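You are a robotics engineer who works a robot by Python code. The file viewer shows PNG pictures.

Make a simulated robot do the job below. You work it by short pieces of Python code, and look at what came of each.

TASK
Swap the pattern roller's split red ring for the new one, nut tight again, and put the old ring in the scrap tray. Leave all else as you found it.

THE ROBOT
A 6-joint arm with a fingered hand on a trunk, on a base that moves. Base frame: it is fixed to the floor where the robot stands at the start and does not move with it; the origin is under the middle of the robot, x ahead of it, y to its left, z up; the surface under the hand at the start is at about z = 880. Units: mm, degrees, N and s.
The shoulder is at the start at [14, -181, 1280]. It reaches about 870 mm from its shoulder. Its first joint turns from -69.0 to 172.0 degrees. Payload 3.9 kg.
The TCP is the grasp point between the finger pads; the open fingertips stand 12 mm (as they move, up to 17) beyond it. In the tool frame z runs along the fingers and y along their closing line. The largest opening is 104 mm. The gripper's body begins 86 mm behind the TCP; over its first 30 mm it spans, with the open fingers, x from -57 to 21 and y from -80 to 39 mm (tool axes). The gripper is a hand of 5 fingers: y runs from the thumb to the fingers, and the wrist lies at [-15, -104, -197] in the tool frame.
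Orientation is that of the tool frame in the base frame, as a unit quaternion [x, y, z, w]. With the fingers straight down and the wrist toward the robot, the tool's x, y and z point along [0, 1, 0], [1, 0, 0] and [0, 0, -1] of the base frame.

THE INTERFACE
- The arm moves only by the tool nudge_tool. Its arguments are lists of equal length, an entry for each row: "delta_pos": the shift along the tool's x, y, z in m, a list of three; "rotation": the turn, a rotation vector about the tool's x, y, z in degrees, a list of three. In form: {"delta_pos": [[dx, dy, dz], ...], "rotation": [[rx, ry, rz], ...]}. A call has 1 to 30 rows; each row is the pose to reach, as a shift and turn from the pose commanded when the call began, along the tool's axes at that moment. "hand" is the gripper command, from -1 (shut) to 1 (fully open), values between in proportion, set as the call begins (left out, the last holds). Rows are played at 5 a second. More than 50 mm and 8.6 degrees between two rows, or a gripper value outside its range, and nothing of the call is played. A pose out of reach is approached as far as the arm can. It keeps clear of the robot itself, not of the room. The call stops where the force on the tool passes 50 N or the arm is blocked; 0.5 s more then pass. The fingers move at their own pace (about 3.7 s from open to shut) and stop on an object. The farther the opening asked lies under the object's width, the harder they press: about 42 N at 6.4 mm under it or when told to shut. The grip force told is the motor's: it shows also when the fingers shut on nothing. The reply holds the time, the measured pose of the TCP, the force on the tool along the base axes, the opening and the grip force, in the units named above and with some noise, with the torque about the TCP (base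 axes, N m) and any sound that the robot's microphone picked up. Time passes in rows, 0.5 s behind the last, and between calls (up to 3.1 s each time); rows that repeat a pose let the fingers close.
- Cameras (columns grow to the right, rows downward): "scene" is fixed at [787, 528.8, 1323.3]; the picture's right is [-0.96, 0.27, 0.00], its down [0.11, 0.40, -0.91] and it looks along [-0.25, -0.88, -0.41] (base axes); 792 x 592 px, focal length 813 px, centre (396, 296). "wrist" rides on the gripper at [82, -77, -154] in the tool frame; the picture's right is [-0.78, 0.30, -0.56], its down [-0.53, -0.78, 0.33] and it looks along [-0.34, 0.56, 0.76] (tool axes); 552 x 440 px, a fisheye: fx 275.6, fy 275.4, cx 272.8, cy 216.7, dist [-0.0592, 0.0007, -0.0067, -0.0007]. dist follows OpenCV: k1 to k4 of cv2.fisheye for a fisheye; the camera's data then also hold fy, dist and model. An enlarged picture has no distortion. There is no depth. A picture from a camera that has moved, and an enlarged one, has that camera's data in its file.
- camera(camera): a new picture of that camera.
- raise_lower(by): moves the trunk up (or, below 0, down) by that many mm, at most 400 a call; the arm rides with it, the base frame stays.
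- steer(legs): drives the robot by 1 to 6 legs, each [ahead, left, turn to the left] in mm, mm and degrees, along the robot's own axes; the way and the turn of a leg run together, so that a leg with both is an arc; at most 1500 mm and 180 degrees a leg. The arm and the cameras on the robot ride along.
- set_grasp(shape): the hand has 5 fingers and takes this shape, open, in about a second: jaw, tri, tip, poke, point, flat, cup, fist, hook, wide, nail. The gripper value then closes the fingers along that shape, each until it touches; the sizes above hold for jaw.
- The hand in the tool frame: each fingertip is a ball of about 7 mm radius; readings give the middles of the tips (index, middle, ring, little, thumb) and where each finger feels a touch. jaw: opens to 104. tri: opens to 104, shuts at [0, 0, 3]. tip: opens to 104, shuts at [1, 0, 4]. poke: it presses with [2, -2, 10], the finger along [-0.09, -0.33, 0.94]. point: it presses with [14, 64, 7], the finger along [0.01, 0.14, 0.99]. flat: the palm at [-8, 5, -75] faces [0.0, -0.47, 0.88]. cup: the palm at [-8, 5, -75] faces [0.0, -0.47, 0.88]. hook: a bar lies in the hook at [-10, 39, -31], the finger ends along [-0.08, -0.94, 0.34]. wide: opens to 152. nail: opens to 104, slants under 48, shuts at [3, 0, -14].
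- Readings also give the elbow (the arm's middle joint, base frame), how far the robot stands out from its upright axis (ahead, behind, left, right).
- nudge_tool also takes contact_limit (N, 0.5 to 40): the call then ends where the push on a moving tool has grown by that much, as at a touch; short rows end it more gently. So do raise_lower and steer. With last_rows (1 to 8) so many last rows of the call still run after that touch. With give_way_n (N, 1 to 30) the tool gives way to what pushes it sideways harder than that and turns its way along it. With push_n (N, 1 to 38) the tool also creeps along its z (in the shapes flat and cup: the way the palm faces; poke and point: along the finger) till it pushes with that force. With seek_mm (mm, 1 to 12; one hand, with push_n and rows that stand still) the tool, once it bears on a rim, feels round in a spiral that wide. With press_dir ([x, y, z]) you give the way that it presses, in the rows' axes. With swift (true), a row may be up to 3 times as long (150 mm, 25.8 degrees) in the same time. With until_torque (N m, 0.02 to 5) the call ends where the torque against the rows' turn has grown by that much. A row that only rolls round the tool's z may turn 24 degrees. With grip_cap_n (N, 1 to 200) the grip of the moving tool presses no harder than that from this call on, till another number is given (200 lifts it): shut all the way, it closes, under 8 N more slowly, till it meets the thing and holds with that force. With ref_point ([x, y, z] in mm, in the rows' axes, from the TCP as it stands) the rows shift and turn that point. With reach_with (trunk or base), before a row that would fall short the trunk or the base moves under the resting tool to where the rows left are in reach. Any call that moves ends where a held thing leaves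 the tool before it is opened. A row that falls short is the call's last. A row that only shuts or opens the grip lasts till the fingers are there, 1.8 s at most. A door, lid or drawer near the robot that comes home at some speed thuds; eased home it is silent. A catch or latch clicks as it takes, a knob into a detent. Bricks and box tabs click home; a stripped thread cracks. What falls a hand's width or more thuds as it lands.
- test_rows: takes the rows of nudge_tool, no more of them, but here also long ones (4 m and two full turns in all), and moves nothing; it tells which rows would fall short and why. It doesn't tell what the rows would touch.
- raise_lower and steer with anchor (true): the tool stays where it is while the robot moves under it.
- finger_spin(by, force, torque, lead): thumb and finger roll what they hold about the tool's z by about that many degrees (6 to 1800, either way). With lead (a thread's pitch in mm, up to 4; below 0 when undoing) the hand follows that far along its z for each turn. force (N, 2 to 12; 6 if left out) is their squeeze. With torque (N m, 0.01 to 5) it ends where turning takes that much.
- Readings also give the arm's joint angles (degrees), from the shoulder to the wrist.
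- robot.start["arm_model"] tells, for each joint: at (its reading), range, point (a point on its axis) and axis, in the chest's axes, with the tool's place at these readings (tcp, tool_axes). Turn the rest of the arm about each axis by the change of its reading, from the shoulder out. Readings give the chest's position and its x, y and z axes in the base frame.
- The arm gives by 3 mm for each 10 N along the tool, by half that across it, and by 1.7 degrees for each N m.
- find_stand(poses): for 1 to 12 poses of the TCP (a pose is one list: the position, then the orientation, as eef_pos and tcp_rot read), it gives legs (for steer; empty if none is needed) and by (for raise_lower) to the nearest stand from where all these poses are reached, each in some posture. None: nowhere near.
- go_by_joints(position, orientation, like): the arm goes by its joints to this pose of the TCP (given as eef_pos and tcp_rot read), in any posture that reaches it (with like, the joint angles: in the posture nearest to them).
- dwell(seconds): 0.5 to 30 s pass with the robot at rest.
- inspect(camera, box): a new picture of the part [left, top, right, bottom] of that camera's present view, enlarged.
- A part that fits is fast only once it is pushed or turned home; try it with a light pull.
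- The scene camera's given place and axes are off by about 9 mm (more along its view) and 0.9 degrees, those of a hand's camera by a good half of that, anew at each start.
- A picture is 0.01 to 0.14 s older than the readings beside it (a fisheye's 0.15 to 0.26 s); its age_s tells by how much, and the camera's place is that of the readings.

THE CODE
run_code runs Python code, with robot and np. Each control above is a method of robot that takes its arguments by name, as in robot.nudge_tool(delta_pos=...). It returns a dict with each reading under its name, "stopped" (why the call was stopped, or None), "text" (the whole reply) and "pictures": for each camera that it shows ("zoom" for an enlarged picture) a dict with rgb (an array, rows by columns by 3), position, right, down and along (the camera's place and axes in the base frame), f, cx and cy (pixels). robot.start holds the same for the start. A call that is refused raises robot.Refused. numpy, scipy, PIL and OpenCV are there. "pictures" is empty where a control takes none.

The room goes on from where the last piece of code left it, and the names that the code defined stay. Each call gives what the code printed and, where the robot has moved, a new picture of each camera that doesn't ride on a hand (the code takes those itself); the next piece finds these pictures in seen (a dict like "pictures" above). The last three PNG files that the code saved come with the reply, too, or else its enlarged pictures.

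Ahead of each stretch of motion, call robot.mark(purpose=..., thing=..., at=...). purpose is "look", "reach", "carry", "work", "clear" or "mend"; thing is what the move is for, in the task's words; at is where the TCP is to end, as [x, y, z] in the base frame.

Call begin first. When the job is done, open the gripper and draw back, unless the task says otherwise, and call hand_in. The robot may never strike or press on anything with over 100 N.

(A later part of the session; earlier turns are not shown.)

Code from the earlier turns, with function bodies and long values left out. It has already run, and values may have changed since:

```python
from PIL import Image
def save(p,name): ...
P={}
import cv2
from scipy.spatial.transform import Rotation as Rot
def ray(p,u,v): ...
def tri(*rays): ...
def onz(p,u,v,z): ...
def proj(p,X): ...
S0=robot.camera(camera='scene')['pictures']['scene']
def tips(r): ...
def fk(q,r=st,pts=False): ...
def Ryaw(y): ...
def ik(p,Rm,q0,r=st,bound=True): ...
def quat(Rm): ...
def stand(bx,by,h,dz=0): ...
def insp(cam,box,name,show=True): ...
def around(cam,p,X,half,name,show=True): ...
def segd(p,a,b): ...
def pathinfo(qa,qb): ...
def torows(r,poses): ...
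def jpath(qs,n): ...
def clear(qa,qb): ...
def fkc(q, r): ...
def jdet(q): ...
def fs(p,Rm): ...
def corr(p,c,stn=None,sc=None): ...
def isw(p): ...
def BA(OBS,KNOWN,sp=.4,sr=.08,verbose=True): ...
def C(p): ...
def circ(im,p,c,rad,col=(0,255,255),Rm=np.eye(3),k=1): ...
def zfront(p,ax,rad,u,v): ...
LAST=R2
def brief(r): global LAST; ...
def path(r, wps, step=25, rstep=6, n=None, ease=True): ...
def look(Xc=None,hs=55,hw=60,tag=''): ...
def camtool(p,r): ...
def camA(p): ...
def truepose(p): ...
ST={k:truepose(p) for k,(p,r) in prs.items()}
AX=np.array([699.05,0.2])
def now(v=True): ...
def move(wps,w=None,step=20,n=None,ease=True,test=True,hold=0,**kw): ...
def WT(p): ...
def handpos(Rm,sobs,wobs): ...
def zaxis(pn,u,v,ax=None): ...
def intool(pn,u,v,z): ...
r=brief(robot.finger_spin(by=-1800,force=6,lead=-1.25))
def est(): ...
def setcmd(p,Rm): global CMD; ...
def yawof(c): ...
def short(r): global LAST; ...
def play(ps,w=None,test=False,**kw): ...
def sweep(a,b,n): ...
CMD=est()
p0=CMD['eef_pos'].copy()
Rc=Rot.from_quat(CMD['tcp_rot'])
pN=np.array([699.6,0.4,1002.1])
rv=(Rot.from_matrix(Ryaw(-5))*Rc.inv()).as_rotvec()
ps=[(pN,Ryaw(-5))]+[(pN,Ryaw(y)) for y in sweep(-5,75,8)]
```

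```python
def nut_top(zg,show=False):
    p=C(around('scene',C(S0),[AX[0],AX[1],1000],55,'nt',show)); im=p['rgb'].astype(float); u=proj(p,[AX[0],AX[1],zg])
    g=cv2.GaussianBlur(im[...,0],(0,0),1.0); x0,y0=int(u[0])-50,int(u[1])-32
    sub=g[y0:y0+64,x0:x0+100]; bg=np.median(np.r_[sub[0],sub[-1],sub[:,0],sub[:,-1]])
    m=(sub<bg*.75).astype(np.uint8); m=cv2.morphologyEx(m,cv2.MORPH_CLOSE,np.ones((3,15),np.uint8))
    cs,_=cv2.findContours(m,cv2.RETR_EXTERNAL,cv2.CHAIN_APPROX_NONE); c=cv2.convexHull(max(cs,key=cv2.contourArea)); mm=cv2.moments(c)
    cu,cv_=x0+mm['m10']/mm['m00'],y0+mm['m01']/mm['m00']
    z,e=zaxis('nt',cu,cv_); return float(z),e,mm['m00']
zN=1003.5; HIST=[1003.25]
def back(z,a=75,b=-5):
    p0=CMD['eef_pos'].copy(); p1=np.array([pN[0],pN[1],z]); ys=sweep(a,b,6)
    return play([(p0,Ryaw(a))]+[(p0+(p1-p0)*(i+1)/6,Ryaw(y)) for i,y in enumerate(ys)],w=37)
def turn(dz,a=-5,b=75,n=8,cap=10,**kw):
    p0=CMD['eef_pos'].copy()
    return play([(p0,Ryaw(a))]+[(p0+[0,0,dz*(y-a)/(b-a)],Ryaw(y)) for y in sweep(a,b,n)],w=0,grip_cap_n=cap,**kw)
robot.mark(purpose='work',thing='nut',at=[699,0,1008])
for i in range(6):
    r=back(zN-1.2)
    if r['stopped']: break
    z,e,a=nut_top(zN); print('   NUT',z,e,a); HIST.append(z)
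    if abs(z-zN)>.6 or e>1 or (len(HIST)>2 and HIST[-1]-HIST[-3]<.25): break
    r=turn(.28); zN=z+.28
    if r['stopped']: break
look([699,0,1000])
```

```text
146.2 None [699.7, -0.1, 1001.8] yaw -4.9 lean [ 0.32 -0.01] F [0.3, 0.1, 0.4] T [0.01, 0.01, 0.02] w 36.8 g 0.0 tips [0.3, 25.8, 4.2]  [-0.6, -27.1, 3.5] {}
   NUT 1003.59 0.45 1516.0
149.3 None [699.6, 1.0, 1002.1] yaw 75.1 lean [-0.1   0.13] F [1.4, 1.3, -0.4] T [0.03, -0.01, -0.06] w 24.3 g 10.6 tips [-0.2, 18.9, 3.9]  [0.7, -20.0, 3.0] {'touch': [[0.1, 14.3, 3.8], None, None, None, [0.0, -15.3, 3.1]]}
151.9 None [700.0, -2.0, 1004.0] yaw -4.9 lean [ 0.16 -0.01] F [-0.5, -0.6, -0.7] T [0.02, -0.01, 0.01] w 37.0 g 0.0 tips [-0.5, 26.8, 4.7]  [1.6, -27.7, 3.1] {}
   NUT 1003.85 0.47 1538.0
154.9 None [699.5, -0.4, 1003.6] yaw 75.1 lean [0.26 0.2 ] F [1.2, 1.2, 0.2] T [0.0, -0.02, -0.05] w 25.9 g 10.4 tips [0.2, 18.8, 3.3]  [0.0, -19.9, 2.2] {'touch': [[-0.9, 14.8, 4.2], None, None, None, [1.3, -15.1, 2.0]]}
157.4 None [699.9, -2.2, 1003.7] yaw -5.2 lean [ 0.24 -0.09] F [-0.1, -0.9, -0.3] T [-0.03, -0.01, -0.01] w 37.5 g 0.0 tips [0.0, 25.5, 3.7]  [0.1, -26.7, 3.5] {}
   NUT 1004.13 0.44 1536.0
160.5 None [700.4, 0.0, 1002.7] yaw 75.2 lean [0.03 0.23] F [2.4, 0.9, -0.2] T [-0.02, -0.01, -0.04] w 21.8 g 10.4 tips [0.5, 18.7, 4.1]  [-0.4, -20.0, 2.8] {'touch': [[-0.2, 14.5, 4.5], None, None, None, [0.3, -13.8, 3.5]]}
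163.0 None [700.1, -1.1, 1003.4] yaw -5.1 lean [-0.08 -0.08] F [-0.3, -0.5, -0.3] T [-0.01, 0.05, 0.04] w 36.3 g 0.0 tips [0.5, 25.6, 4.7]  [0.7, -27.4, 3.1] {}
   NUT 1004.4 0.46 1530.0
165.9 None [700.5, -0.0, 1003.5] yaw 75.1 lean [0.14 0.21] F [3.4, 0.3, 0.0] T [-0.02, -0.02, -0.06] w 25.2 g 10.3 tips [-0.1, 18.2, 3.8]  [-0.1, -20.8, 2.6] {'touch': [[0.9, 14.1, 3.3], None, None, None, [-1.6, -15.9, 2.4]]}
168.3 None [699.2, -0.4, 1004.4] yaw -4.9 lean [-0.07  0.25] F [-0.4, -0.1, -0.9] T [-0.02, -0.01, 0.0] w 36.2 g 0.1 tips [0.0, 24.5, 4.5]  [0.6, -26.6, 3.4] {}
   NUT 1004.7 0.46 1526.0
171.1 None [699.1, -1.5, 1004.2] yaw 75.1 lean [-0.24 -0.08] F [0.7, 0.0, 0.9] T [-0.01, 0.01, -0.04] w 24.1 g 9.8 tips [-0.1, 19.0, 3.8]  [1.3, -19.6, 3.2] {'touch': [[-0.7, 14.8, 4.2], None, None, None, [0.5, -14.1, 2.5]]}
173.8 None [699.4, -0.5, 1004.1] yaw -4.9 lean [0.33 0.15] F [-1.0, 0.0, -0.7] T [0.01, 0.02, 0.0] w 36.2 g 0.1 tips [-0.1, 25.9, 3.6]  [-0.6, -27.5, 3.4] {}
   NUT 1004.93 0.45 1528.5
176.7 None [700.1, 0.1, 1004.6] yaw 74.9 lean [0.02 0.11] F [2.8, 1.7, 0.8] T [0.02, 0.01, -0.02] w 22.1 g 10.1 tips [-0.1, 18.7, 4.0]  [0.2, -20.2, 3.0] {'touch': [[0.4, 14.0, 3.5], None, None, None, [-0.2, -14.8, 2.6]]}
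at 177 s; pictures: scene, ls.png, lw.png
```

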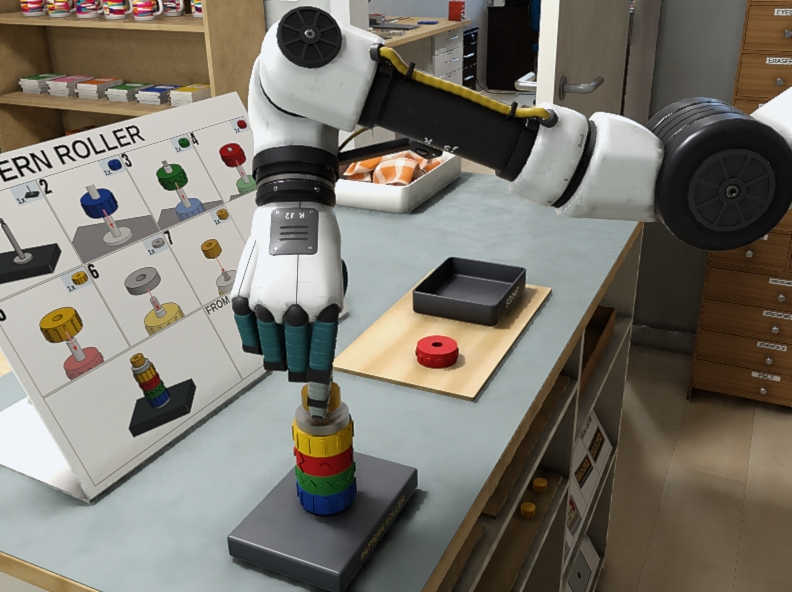

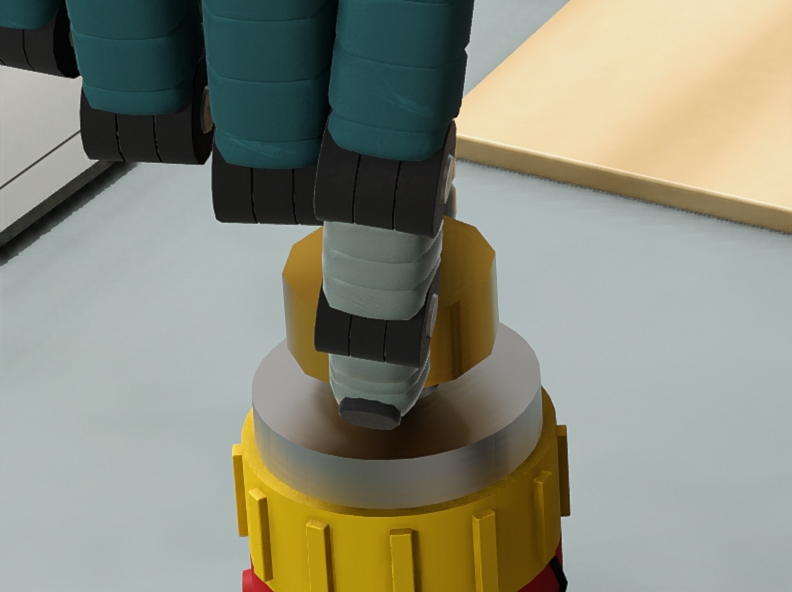

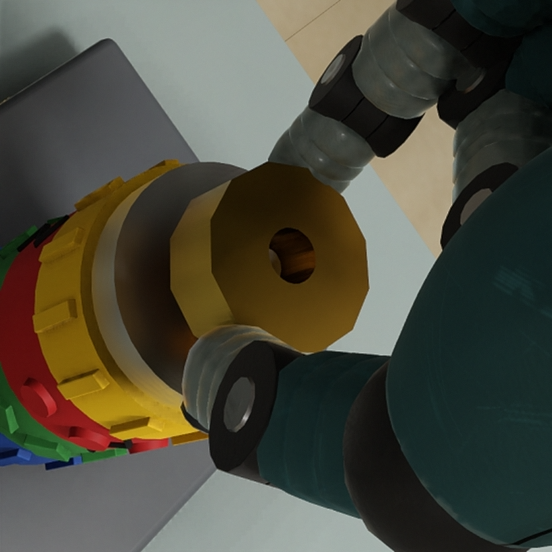

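```python
pN[:2]+=[.2,.1]
robot.mark(purpose='work',thing='nut',at=[699,0,1008])
for i in range(14):
    r=back(zN-1.3)
    if r['stopped']: break
    z,e,a=nut_top(zN); print('   NUT',z,e,a); HIST.append(z)
    if abs(z-zN)>.18 or e>1: break
    r=turn(.28); zN=z+.28
    if r['stopped'] or zN>1008.3: break
look([699,0,1000])
```

```text
179.2 None [698.2, 0.3, 1005.3] yaw -5.1 lean [ 0.32 -0.01] F [-0.7, 0.7, -0.3] T [0.0, 0.01, -0.01] w 38.7 g 0.1 tips [-0.8, 25.4, 3.8]  [0.7, -27.4, 2.7] {}
   NUT 1005.22 0.45 1531.0
182.0 None [700.2, -0.4, 1004.9] yaw 75.1 lean [-0.23  0.03] F [0.8, -0.4, 0.7] T [-0.03, 0.0, -0.01] w 26.1 g 10.0 tips [-0.1, 18.8, 4.2]  [0.6, -19.9, 2.5] {'touch': [[0.6, 15.2, 3.8], None, None, None, [2.3, -15.6, 3.4]]}
184.5 None [701.9, -0.2, 1005.0] yaw -5.0 lean [ 0.24 -0.09] F [0.2, -0.7, 0.5] T [-0.02, 0.01, -0.03] w 37.6 g 0.0 tips [0.0, 26.4, 3.5]  [-1.0, -26.1, 3.4] {}
   NUT 1005.47 0.47 1538.0
187.6 None [699.9, -0.0, 1005.2] yaw 75.1 lean [0.14 0.21] F [3.5, -0.2, 0.5] T [0.02, 0.0, -0.03] w 25.3 g 10.3 tips [0.6, 19.7, 4.7]  [-0.2, -19.4, 3.1] {'touch': [[0.3, 13.8, 4.2], None, None, None, [0.0, -14.2, 2.7]]}
190.4 None [700.8, -0.5, 1004.5] yaw -4.9 lean [ 0.32 -0.01] F [-0.3, -0.5, 0.0] T [-0.03, 0.0, 0.0] w 36.7 g 0.0 tips [0.2, 25.6, 4.1]  [-0.2, -25.6, 2.8] {}
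   NUT 1005.73 0.45 1529.0
193.4 None [698.4, 0.2, 1005.3] yaw 75.3 lean [-0.07  0.36] F [-0.7, 1.9, 0.4] T [0.04, 0.0, 0.0] w 24.4 g 9.5 tips [0.2, 19.2, 3.4]  [-0.2, -20.2, 2.9] {'touch': [[-0.6, 14.8, 3.3], None, None, None, [1.2, -13.0, 2.9]]}
195.9 None [700.5, -0.5, 1006.0] yaw -4.8 lean [-0.08  0.08] F [0.1, -1.0, 0.7] T [0.01, 0.0, 0.0] w 36.4 g 0.0 tips [-0.1, 26.0, 3.6]  [-0.1, -25.5, 3.0] {}
   NUT 1006.01 0.44 1533.0
198.9 None [699.6, -1.5, 1004.8] yaw 75.1 lean [ 0.23 -0.03] F [0.1, 1.1, -0.1] T [-0.02, 0.0, 0.01] w 23.0 g 10.3 tips [0.0, 17.7, 3.7]  [-0.2, -20.2, 3.2] {'touch': [[0.1, 13.8, 4.4], None, None, None, [0.1, -14.5, 3.5]]}
201.4 None [699.5, -2.0, 1004.0] yaw -5.1 lean [0.25 0.07] F [-0.7, -0.5, 0.3] T [0.01, -0.04, 0.05] w 36.5 g 0.0 tips [0.7, 26.4, 3.8]  [0.6, -26.2, 2.6] {}
   NUT 1006.29 0.38 1539.0
204.3 None [700.8, 0.5, 1005.6] yaw 75.1 lean [0.14 0.21] F [-0.2, 0.1, -1.1] T [0.0, 0.01, 0.01] w 26.1 g 9.9 tips [0.9, 18.7, 3.8]  [0.1, -20.7, 3.1] {'touch': [[0.6, 14.5, 3.7], None, None, None, [-1.4, -14.4, 2.9]]}
206.8 None [700.3, -0.5, 1006.3] yaw -4.9 lean [ 0.24 -0.09] F [-0.4, -0.2, -0.4] T [0.01, 0.0, 0.02] w 37.5 g 0.1 tips [0.8, 24.6, 3.7]  [0.3, -25.9, 3.0] {}
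   NUT 1006.12 0.12 1536.5
at 207 s; pictures: scene, ls.png, lw.png
```

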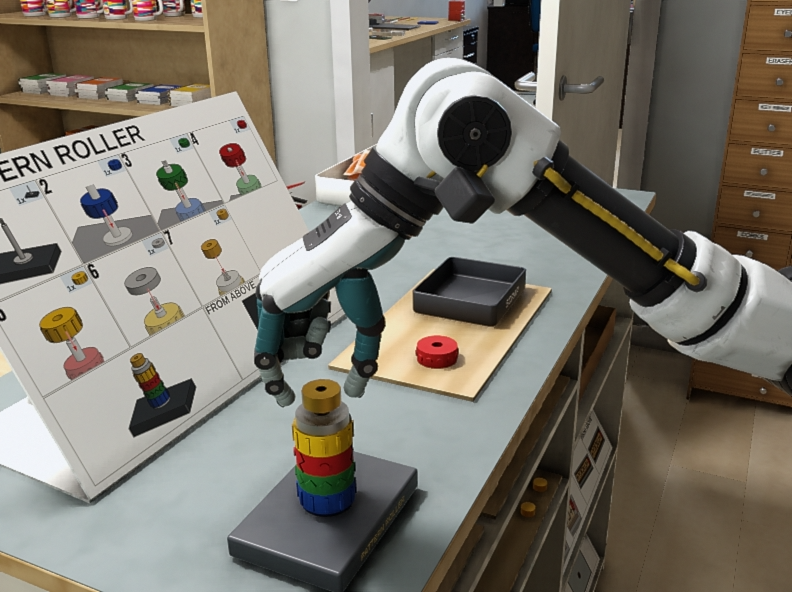

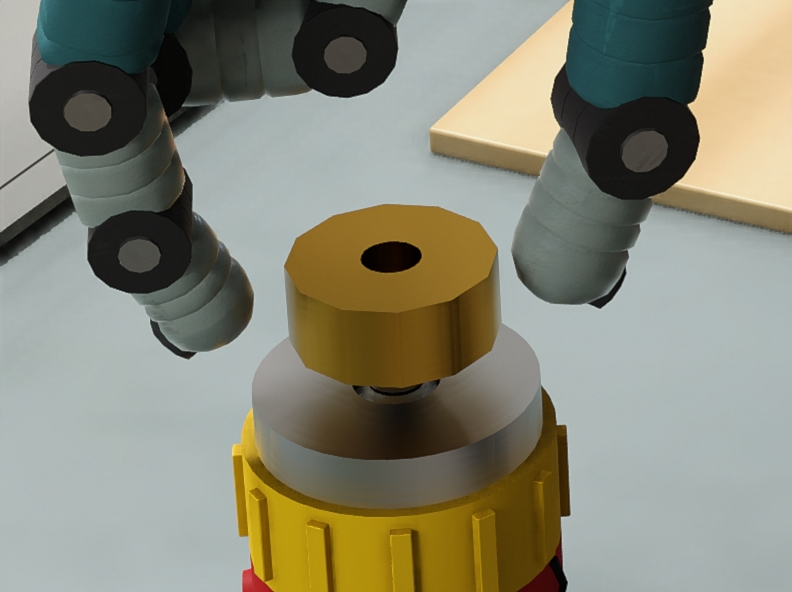

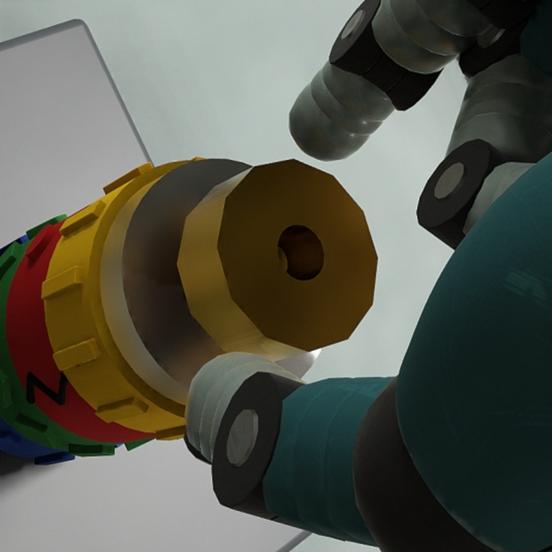

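```python
P['s9'],P['w9']=P['ls'],P['lw']
print(CMD, intool('w9',300.5,252.5,-0.8),handpos(Ryaw(-5),[('s9',207,305,[.5,25.5,3.7]),('s9',568,248,[.3,-26,3])],[('w9',300.5,252.5,[699.05,.3,1006.1])]))
robot.mark(purpose='carry',thing='nut',at=[722,-122,894])
p0=CMD['eef_pos'].copy(); NUTG=p0.copy()
play([(p0,Ryaw(-5))]*2,w=0,grip_cap_n=10)
look([699,0,1000],tag='10')
play([(p0+[0,0,d],Ryaw(-5)) for d in (1.5,4,8,13,18)],contact_limit=4)
look([699,0,1005],tag='11')
```

```text
{'eef_pos': array([ 699.8 ,    0.5 , 1005.27]), 'tcp_rot': array([0.74, 0.68, 0.  , 0.  ])} [ 0.84 -1.97 -0.8 ] (array([ 699.97,    0.34, 1006.82]), [0.8360307425767687, 0.6356479954925208, 0.2415833799804247])
208.4 None [700.4, -0.1, 1006.2] yaw -4.9 lean [ 0.16 -0.01] F [-0.6, -0.3, -0.2] T [0.0, -0.01, 0.03] w 24.6 g 10.4 tips [0.4, 17.9, 4.9]  [-0.2, -21.6, 2.7] {'mean force': [0.21, 0.08, 0.09], 'touch': [[-0.2, 13.8, 3.7], None, None, None, [1.2, -15.9, 2.7]]}
209.8 None [699.1, -1.1, 1023.9] yaw -4.9 lean [ 0.16 -0.01] F [-0.2, -0.4, -1.4] T [0.02, -0.05, -0.01] w 24.5 g 10.0 tips [0.4, 17.9, 4.9]  [-0.2, -21.6, 2.7] {'touch': [[0.0, 13.8, 4.0], None, None, None, [1.3, -16.7, 2.8]]}
at 210 s; pictures: scene, ls.png, lw.png
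```

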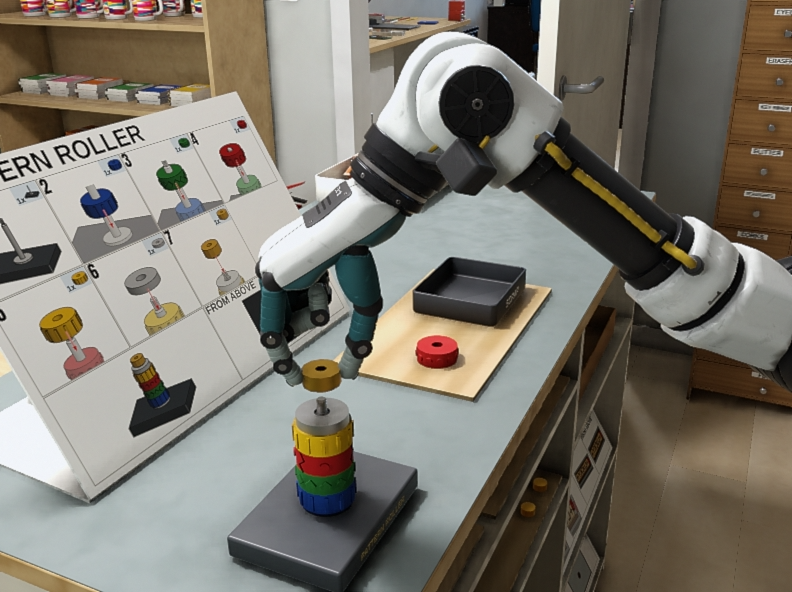

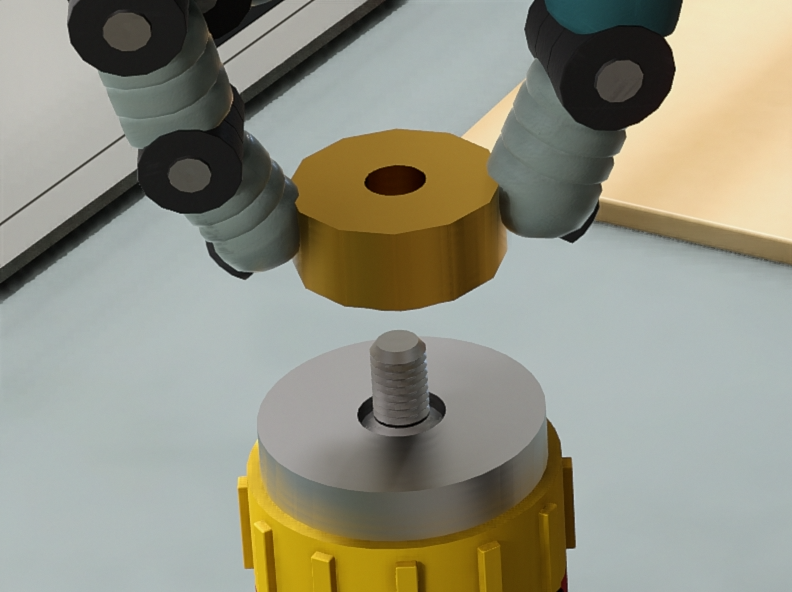

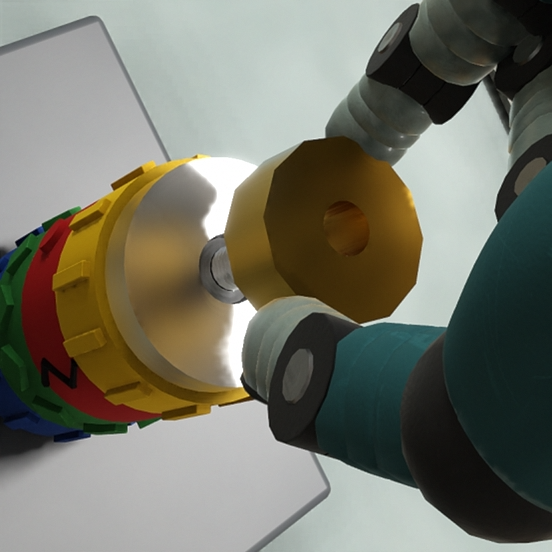

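```python
print('stud top',zaxis('s11',398,341),'nut',zaxis('s11',395,180))
def go(wps,w=None,step=22,n=None,ease=True,hold=0,pre=0,**kw):
    ps=path(CMD,wps,step=step,n=n,ease=ease); p0=(CMD['eef_pos'].copy(),Rot.from_quat(CMD['tcp_rot']).as_matrix())
    return play([p0]*pre+ps+[ps[-1]]*hold,w=w,test=True,**kw)
def lower(z,lim=2.5,per=1.5,**kw):
    p0=CMD['eef_pos'].copy(); Rm=Rot.from_quat(CMD['tcp_rot']).as_matrix(); n=int(np.ceil(abs(p0[2]-z)/per))
    r=play([(np.array([p0[0],p0[1],zz]),Rm) for zz in np.linspace(p0[2],z,n+1)[1:]],contact_limit=lim,**kw)
    if r['stopped']:
        e=est(); print('   est',e['eef_pos']); setcmd([p0[0],p0[1],e['eef_pos'][2]-.5],Rm)
    return r
PN=np.array([722,-122.])
robot.mark(purpose='carry',thing='nut',at=[722,-122,894])
r=go([([*PN,1026],-5,55),([*PN,900],-5)])
if not r['stopped']: r=lower(890)
look([*PN,892],hs=45,tag='12')
```

```text
stud top (np.float64(997.63), 0.23) nut (np.float64(1023.62), 0.63)
212.6 None [722.5, -122.0, 899.6] yaw -4.9 lean [ 0.16 -0.01] F [0.4, -0.8, 0.1] T [-0.02, -0.01, 0.01] w 24.5 g 10.7 tips [0.4, 17.9, 4.9]  [-0.2, -21.6, 2.7] {'touch': [[0.2, 14.4, 4.4], None, None, None, [1.2, -16.5, 3.0]]}
214.4 stopped in row 7: the force on the tool changed by as much as was asked; the commanded pose now lies on the row's line, as far along as the tool got [722.8, -122.2, 894.7] yaw -4.9 lean [ 0.16 -0.01] F [-0.6, 0.8, 1.0] T [-0.02, -0.02, -0.03] w 24.8 g 9.6 tips [0.4, 17.9, 4.9]  [-0.2, -21.6, 2.7] {'touch': [[-0.1, 13.9, 3.7], None, None, None, [0.8, -15.5, 1.8]], 'stopped in row 7': "the force on the tool changed by as much as was asked; the commanded pose now lies on the row's line, as far along as the tool got"}
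   est [ 722.6  -122.63  894.01]
at 214 s; pictures: scene, ls.png, lw.png
```

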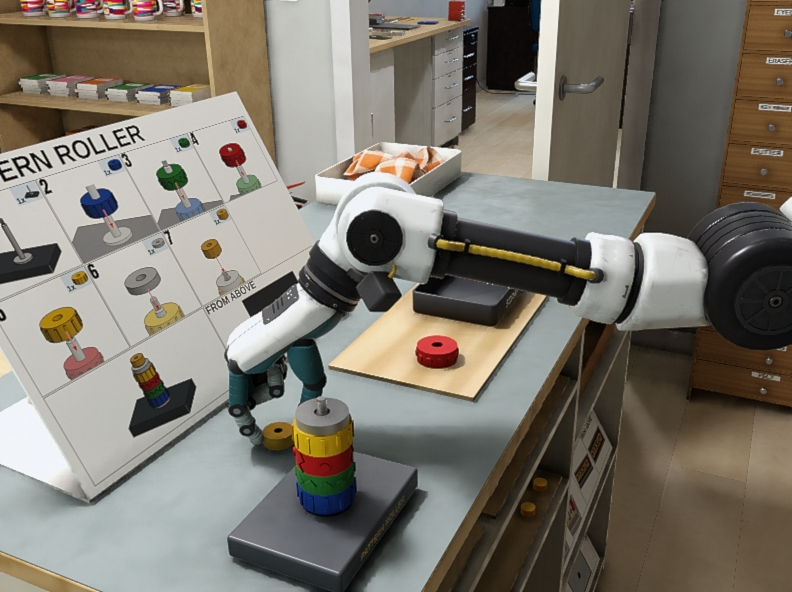

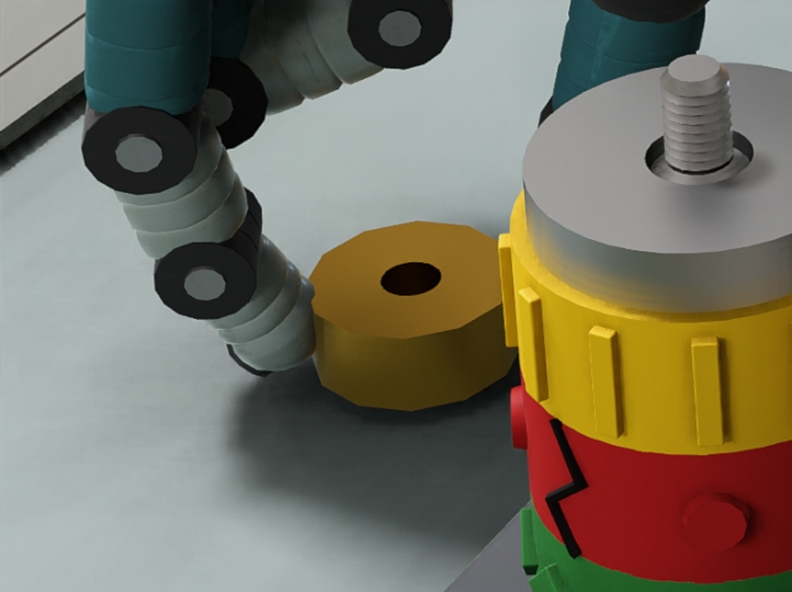

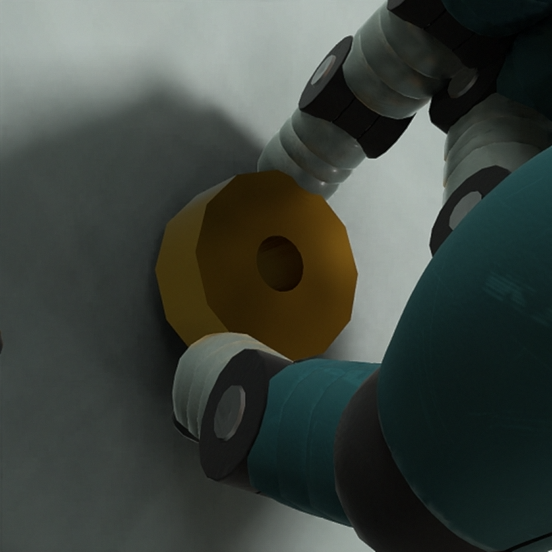

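```python
NUTP=CMD['eef_pos'].copy()
robot.mark(purpose='clear',thing='nut',at=[722,-122,915])
go([([*PN,915],-5)],w=52,pre=1,n=3)
look([*PN,892],hs=45,tag='13')
robot.mark(purpose='reach',thing='grey washer',at=[699,0,988])
go([([*PN,1022],-5,50),([698.8,0.3,1022],-5,14),([698.8,0.3,992],-5)])
look([699,0,988],tag='14')
```

```text
216.4 None [722.7, -121.7, 917.0] yaw -4.9 lean [ 0.24 -0.09] F [-0.5, -0.3, 0.4] T [0.0, -0.02, -0.02] w 52.4 g 0.0 tips [0.3, 33.1, 3.8]  [0.4, -33.7, 3.6] {}
219.0 None [699.6, -0.6, 992.2] yaw -4.9 lean [ 0.16 -0.01] F [-0.5, 0.1, -0.6] T [-0.03, -0.04, 0.01] w 52.4 g 0.0 tips [0.3, 33.1, 3.8]  [0.4, -33.7, 3.6] {}
at 219 s; pictures: scene, ls.png, lw.png
```

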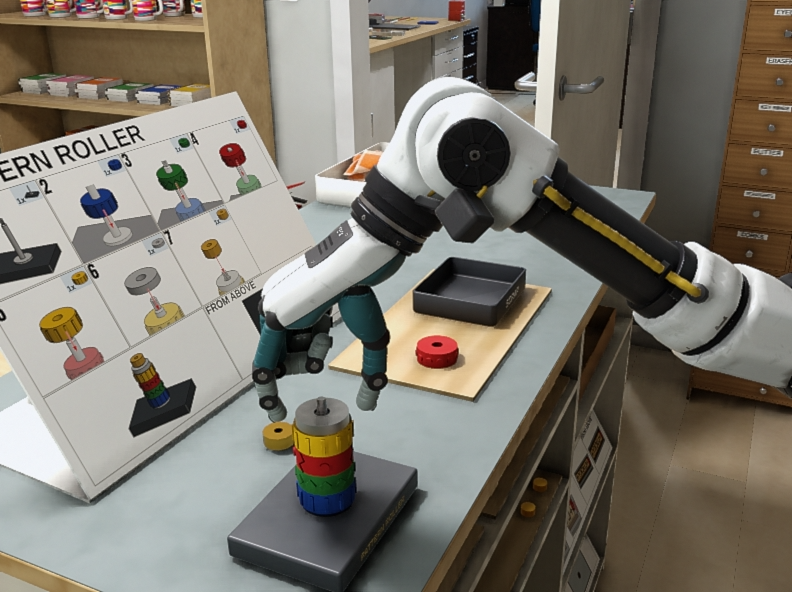

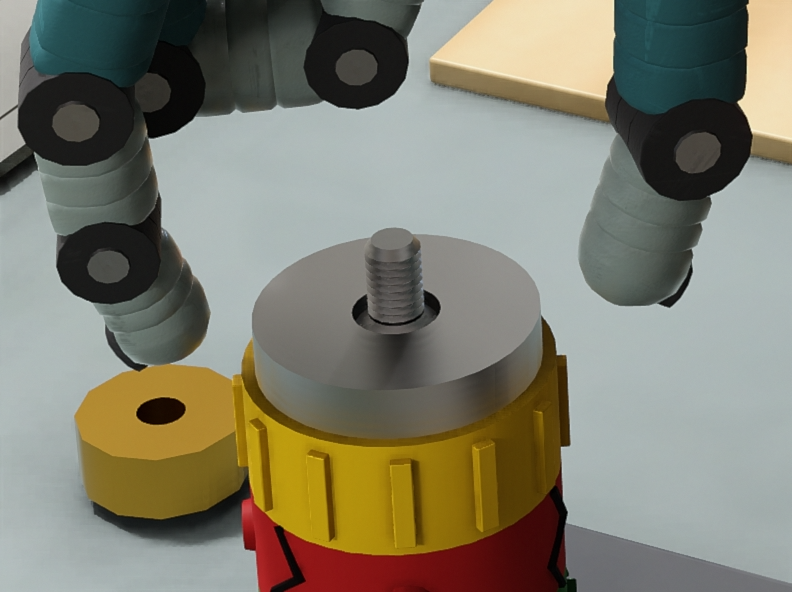

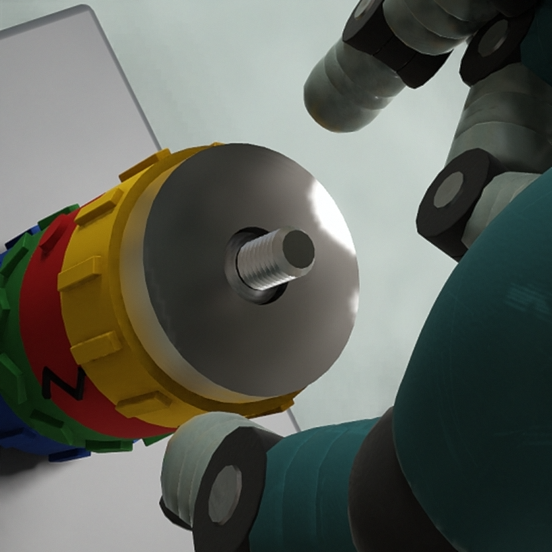

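```python
STUD=np.array([699.05,0.3,997.6])
print(zaxis('s14',391.5,239),zaxis('s14',396.5,311))
print(handpos(Ryaw(-5),[('s14',162,318,[.3,33.1,3.8]),('s14',635,250,[.4,-33.7,3.6])],[('w14',298,249.5,STUD)]), est()['eef_pos'])
```

```text
(np.float64(997.61), 0.4) (np.float64(985.65), 0.28)
(array([699.12,  -1.87, 993.57]), [1.4834588723389917, 1.109500266813762, 1.8757012618223943]) [700.01  -1.6  991.94]
at 219 s; pictures: none, as the robot has not moved
```

```python
def overlay(tag,pos,Rm,circs,r=None,fing=(0,4)):
    r=r or ST[tag]
    ps=C('s'+tag); pw=WT('w'+tag); a=ps['rgb'].copy(); b=pw['rgb'].copy()
    for i in fing:
        t=np.array(r['fingertips'][i]); rad=8 if i==4 else 6.7
        for im,p,x in((a,ps,pos+Rm@t),(b,pw,t)):
            u=proj(p,x); cv2.circle(im,(int(u[0]*4),int(u[1]*4)),int(4*rad*p['f']/((x-p['position'])@p['along'])),(255,0,255),1,cv2.LINE_AA,2)
    for c,rad in circs:
        circ(a,ps,c,rad); circ(b,pw,Rm.T@(np.array(c)-pos),rad,Rm=Rm.T)
    Image.fromarray(a).save('a.png'); Image.fromarray(b).save('b.png')
overlay('14',np.array([699.3,-0.8,992.6]),Rot.from_quat(LAST['tcp_rot']).as_matrix(),[([699.05,.3,985.7],20),(STUD,3)])
```

```text
at 219 s; pictures: a.png, b.png
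```

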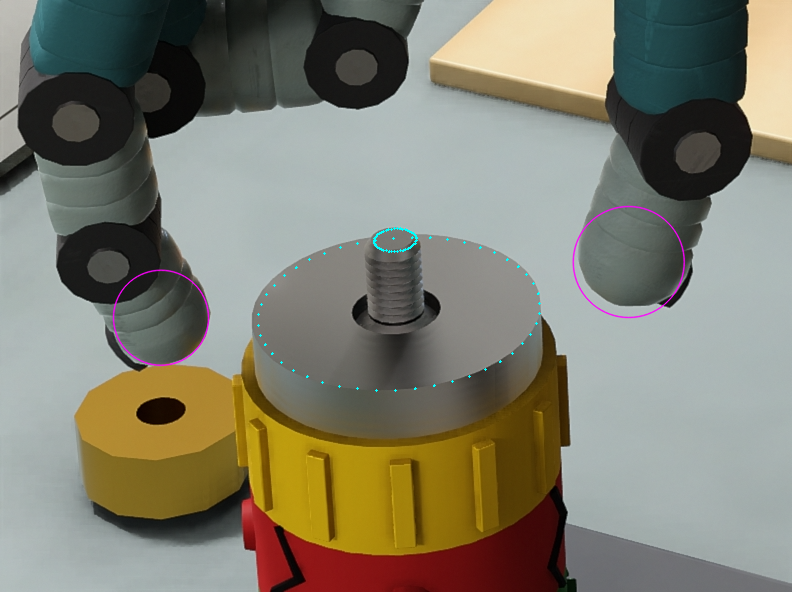

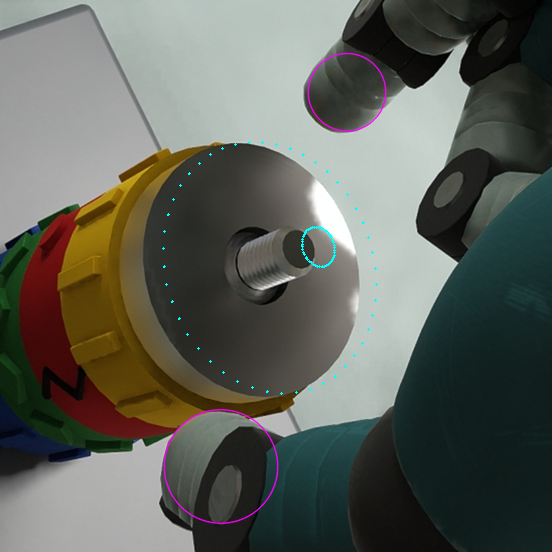

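```python
look([699,0,988],tag='14b'); print(P['w14b']['age_s'],P['w14']['age_s']); now()
overlay('14b',np.array([699.3,-0.8,992.6]),Rot.from_quat(LAST['tcp_rot']).as_matrix(),[([699.05,.3,985.7],20),(STUD,3)])
```

```text
0.241 0.241
pose by cam [700.42  -2.6  991.67] yaw -4.95 z axis lean [0.24 0.01]
at 219 s; pictures: lw.png, a.png, b.png
```

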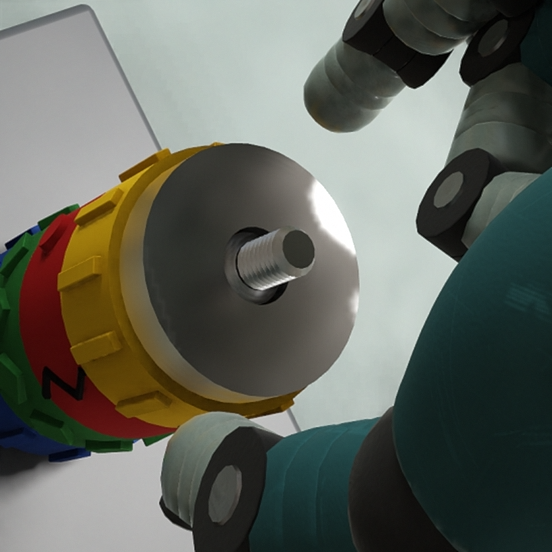

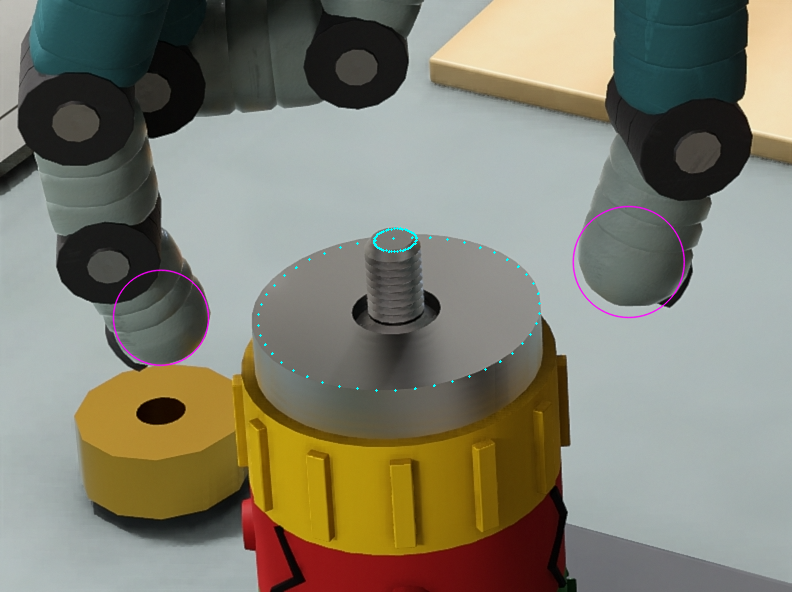

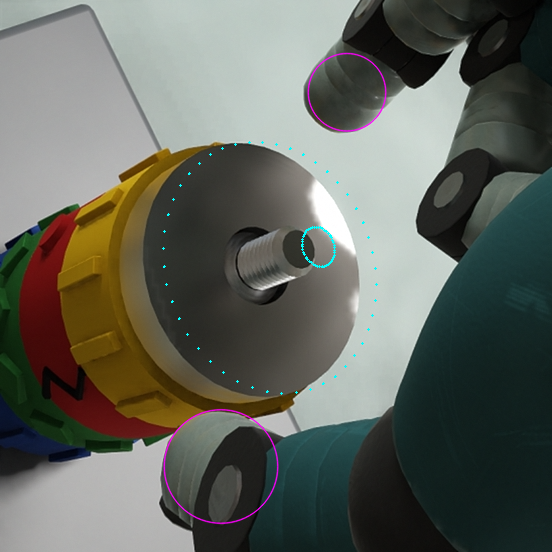

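```python
short(robot.dwell(seconds=0.5)); look([699,0,988],tag='14b'); now()
overlay('14b',np.array([699.3,-0.8,992.6]),Rot.from_quat(LAST['tcp_rot']).as_matrix(),[([699.05,.3,985.7],20),(STUD,3)])
```

```text
219.5 None [699.7, -0.3, 992.4] yaw -4.9 lean [ 0.16 -0.01] F [0.3, -0.1, -0.2] T [-0.01, 0.0, -0.03] w 52.4 g 0.0 tips [0.3, 33.1, 3.8]  [0.4, -33.7, 3.6] {'mean force': [0.02, -0.01, -0.09]}
pose by cam [700.58  -2.24 991.77] yaw -4.94 z axis lean [0.26 0.02]
at 220 s; pictures: scene, lw.png, a.png, b.png
```

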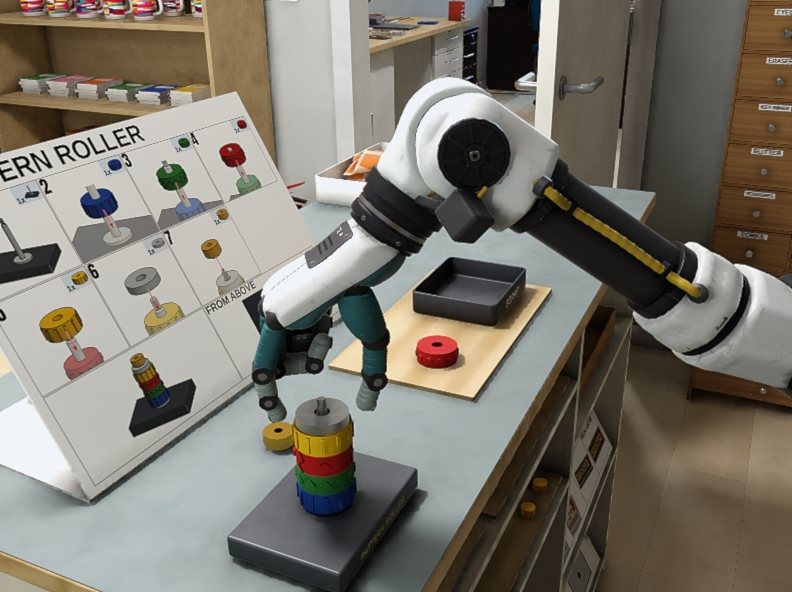

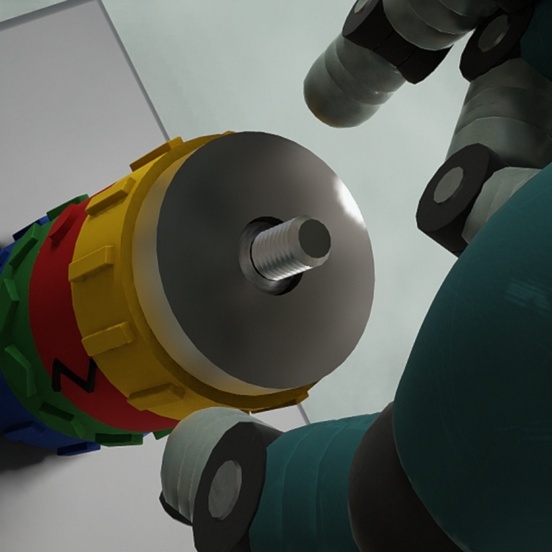

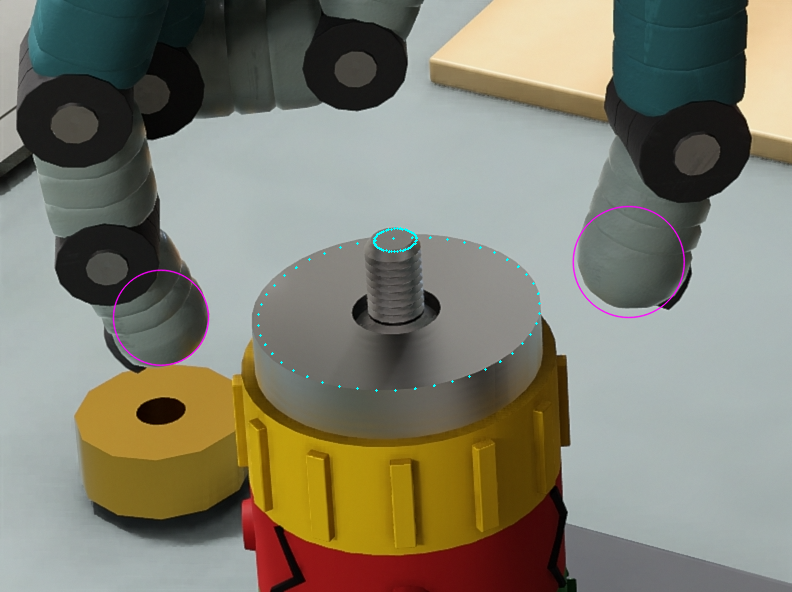

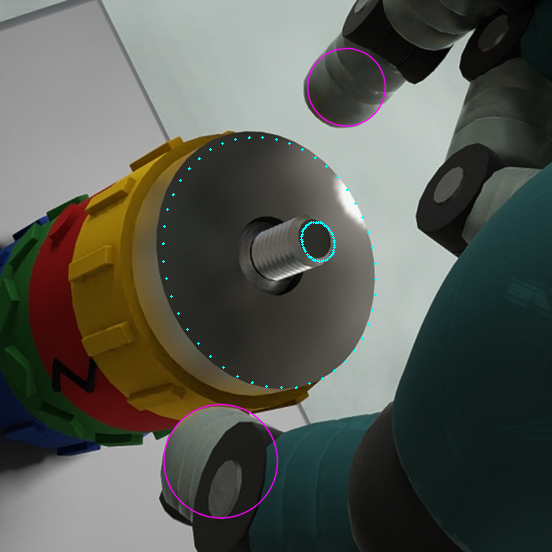

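```python
AXC=np.array([699.0,1.1])   # commanded xy that puts the pinch on the shaft's axis
robot.mark(purpose='reach',thing='grey washer',at=[699,0,987])
go([([*AXC,986.6],-5)],n=2)
WASHG=CMD['eef_pos'].copy()
play([(WASHG,Ryaw(-5))]*2,w=0,grip_cap_n=8)
look([699,0,988],tag='15')
```

```text
220.2 None [699.1, 0.3, 987.6] yaw -4.9 lean [ 0.16 -0.01] F [0.8, -0.3, -0.1] T [0.01, -0.01, -0.01] w 52.4 g 0.0 tips [0.3, 33.1, 3.8]  [0.4, -33.7, 3.6] {}
222.0 None [699.4, 0.3, 987.8] yaw -4.9 lean [ 0.16 -0.01] F [1.7, 0.5, -0.7] T [0.0, -0.05, -0.01] w 34.3 g 8.3 tips [-0.2, 24.3, 3.4]  [0.1, -26.1, 3.3] {'mean force': [0.82, -0.14, 0.1], 'touch': [[0.4, 19.8, 5.2], None, None, None, [1.2, -20.4, 3.4]]}
at 222 s; pictures: scene, ls.png, lw.png
```

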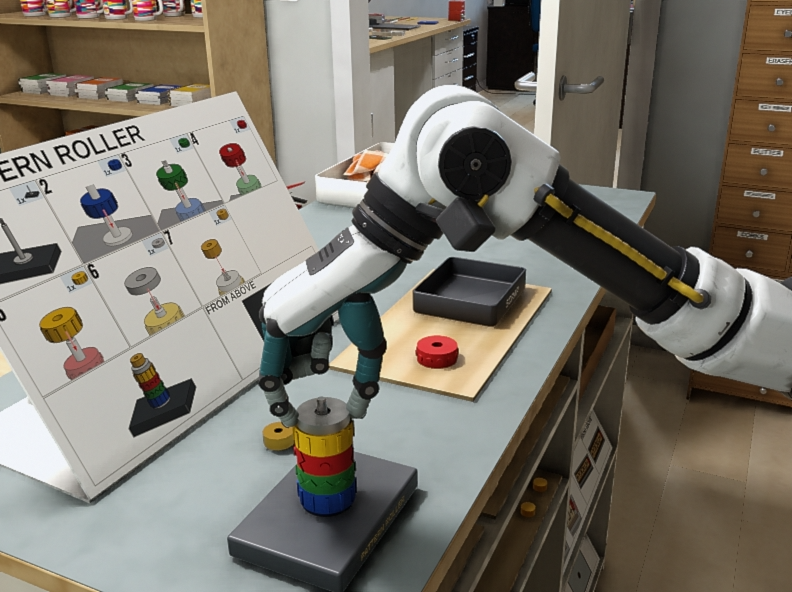

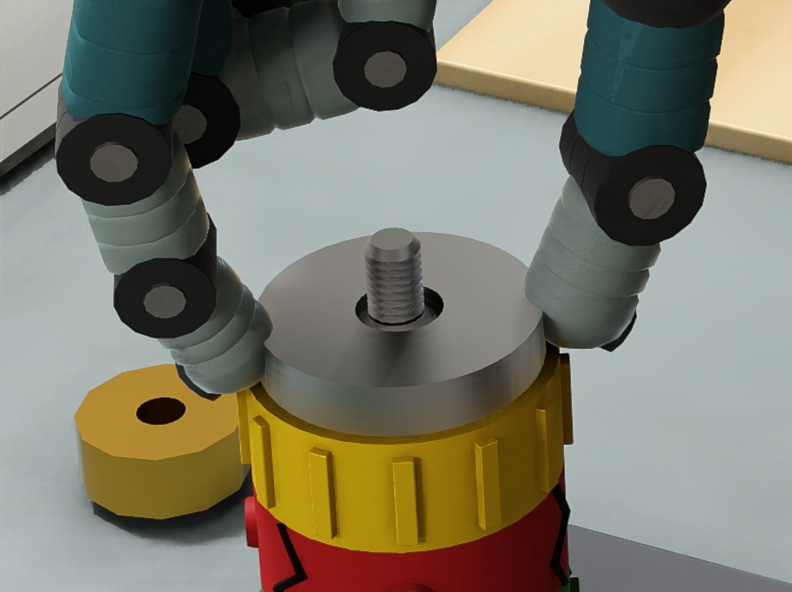

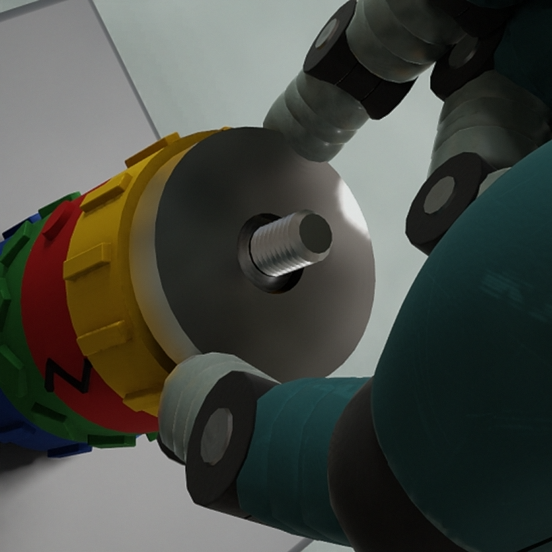

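```python
PW=np.array([585,-80.])
robot.mark(purpose='carry',thing='grey washer',at=[585,-80,888])
r=play([(WASHG+[0,0,d],Ryaw(-5)) for d in (2,6,11,16,21,26)],contact_limit=5)
look([699,0,1000],tag='16')
ok=not r['stopped'] and r['fingertips'][0][1]-r['fingertips'][4][1]>48
save(P['s16'],'a.png')
```

```text
223.8 None [700.0, 1.4, 1012.5] yaw -4.9 lean [ 0.16 -0.01] F [-0.2, -0.3, -0.8] T [0.03, -0.03, 0.0] w 34.3 g 7.9 tips [-0.2, 24.3, 3.4]  [0.1, -26.1, 3.3] {'touch': [[-0.2, 19.2, 4.1], None, None, None, [1.2, -21.4, 3.2]]}
at 224 s; pictures: scene, ls.png, lw.png, a.png
```

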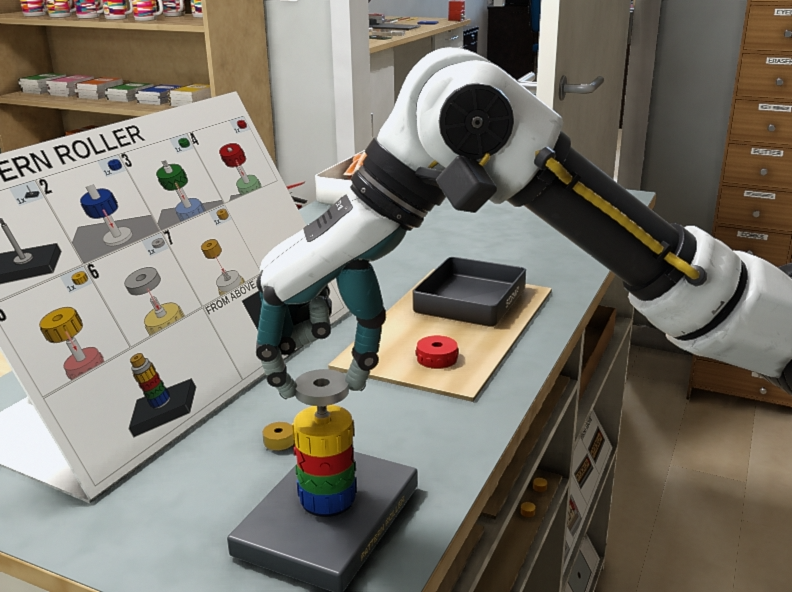

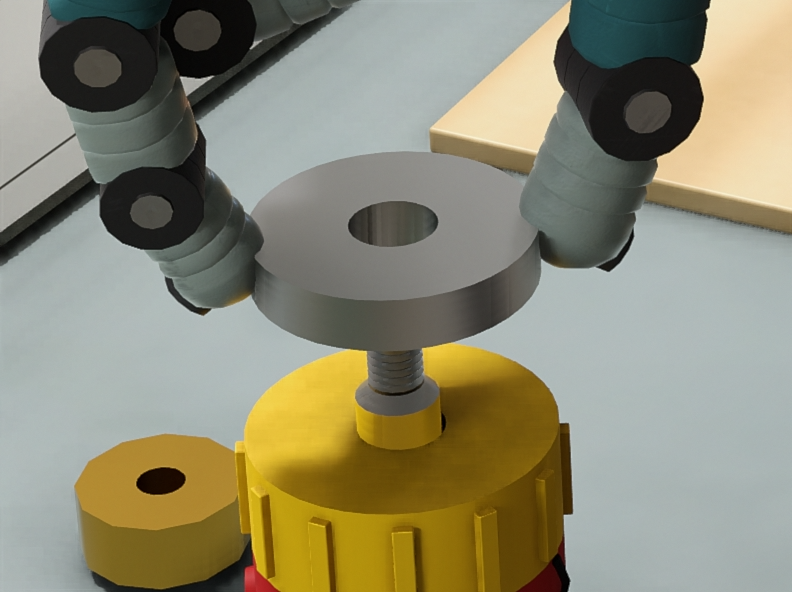

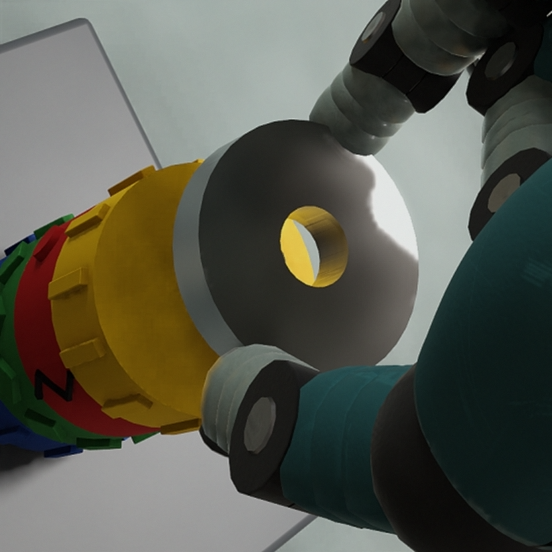

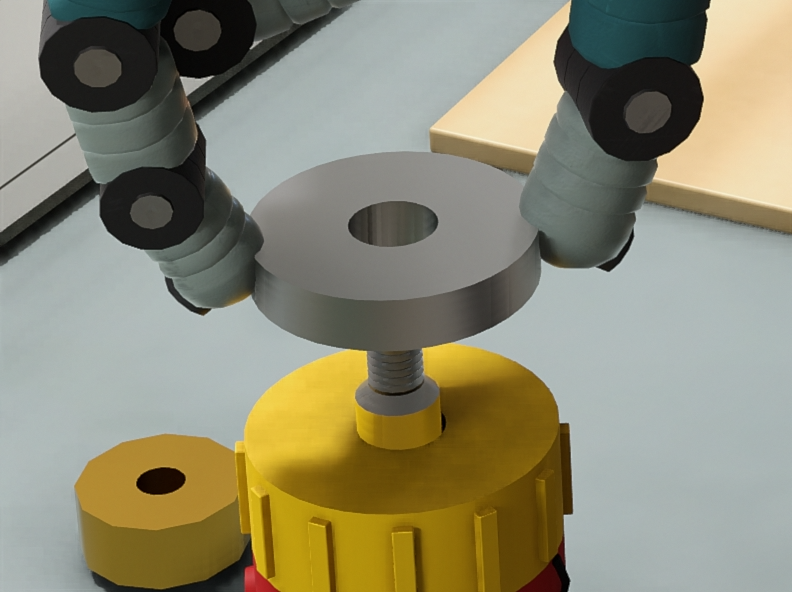

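```python
r=go([([*PW,1018],-5,55),([*PW,894],-5)])
if not r['stopped']: r=lower(884)
look([*PW,886],hs=45,tag='17')
```

```text
226.8 None [585.8, -80.6, 892.7] yaw -4.9 lean [ 0.16 -0.01] F [0.0, 0.2, -1.5] T [-0.02, 0.0, 0.02] w 34.1 g 8.3 tips [-0.2, 24.3, 3.4]  [-0.2, -25.7, 3.4] {'touch': [[-1.0, 19.0, 3.9], None, None, None, [-1.4, -20.8, 2.0]]}
228.0 stopped in row 4: the force on the tool changed by as much as was asked; the commanded pose now lies on the row's line, as far along as the tool got [585.8, -81.7, 892.5] yaw -4.9 lean [ 0.16 -0.01] F [0.8, -0.1, 0.4] T [0.0, -0.05, 0.0] w 33.1 g 8.1 tips [-0.2, 24.3, 3.4]  [0.0, -26.0, 2.6] {'touch': [[-0.1, 20.1, 4.8], None, None, None, [0.1, -21.4, 3.7]], 'stopped in row 4': "the force on the tool changed by as much as was asked; the commanded pose now lies on the row's line, as far along as the tool got"}
   est [586.63 -81.65 892.55]
at 228 s; pictures: scene, ls.png, lw.png
```

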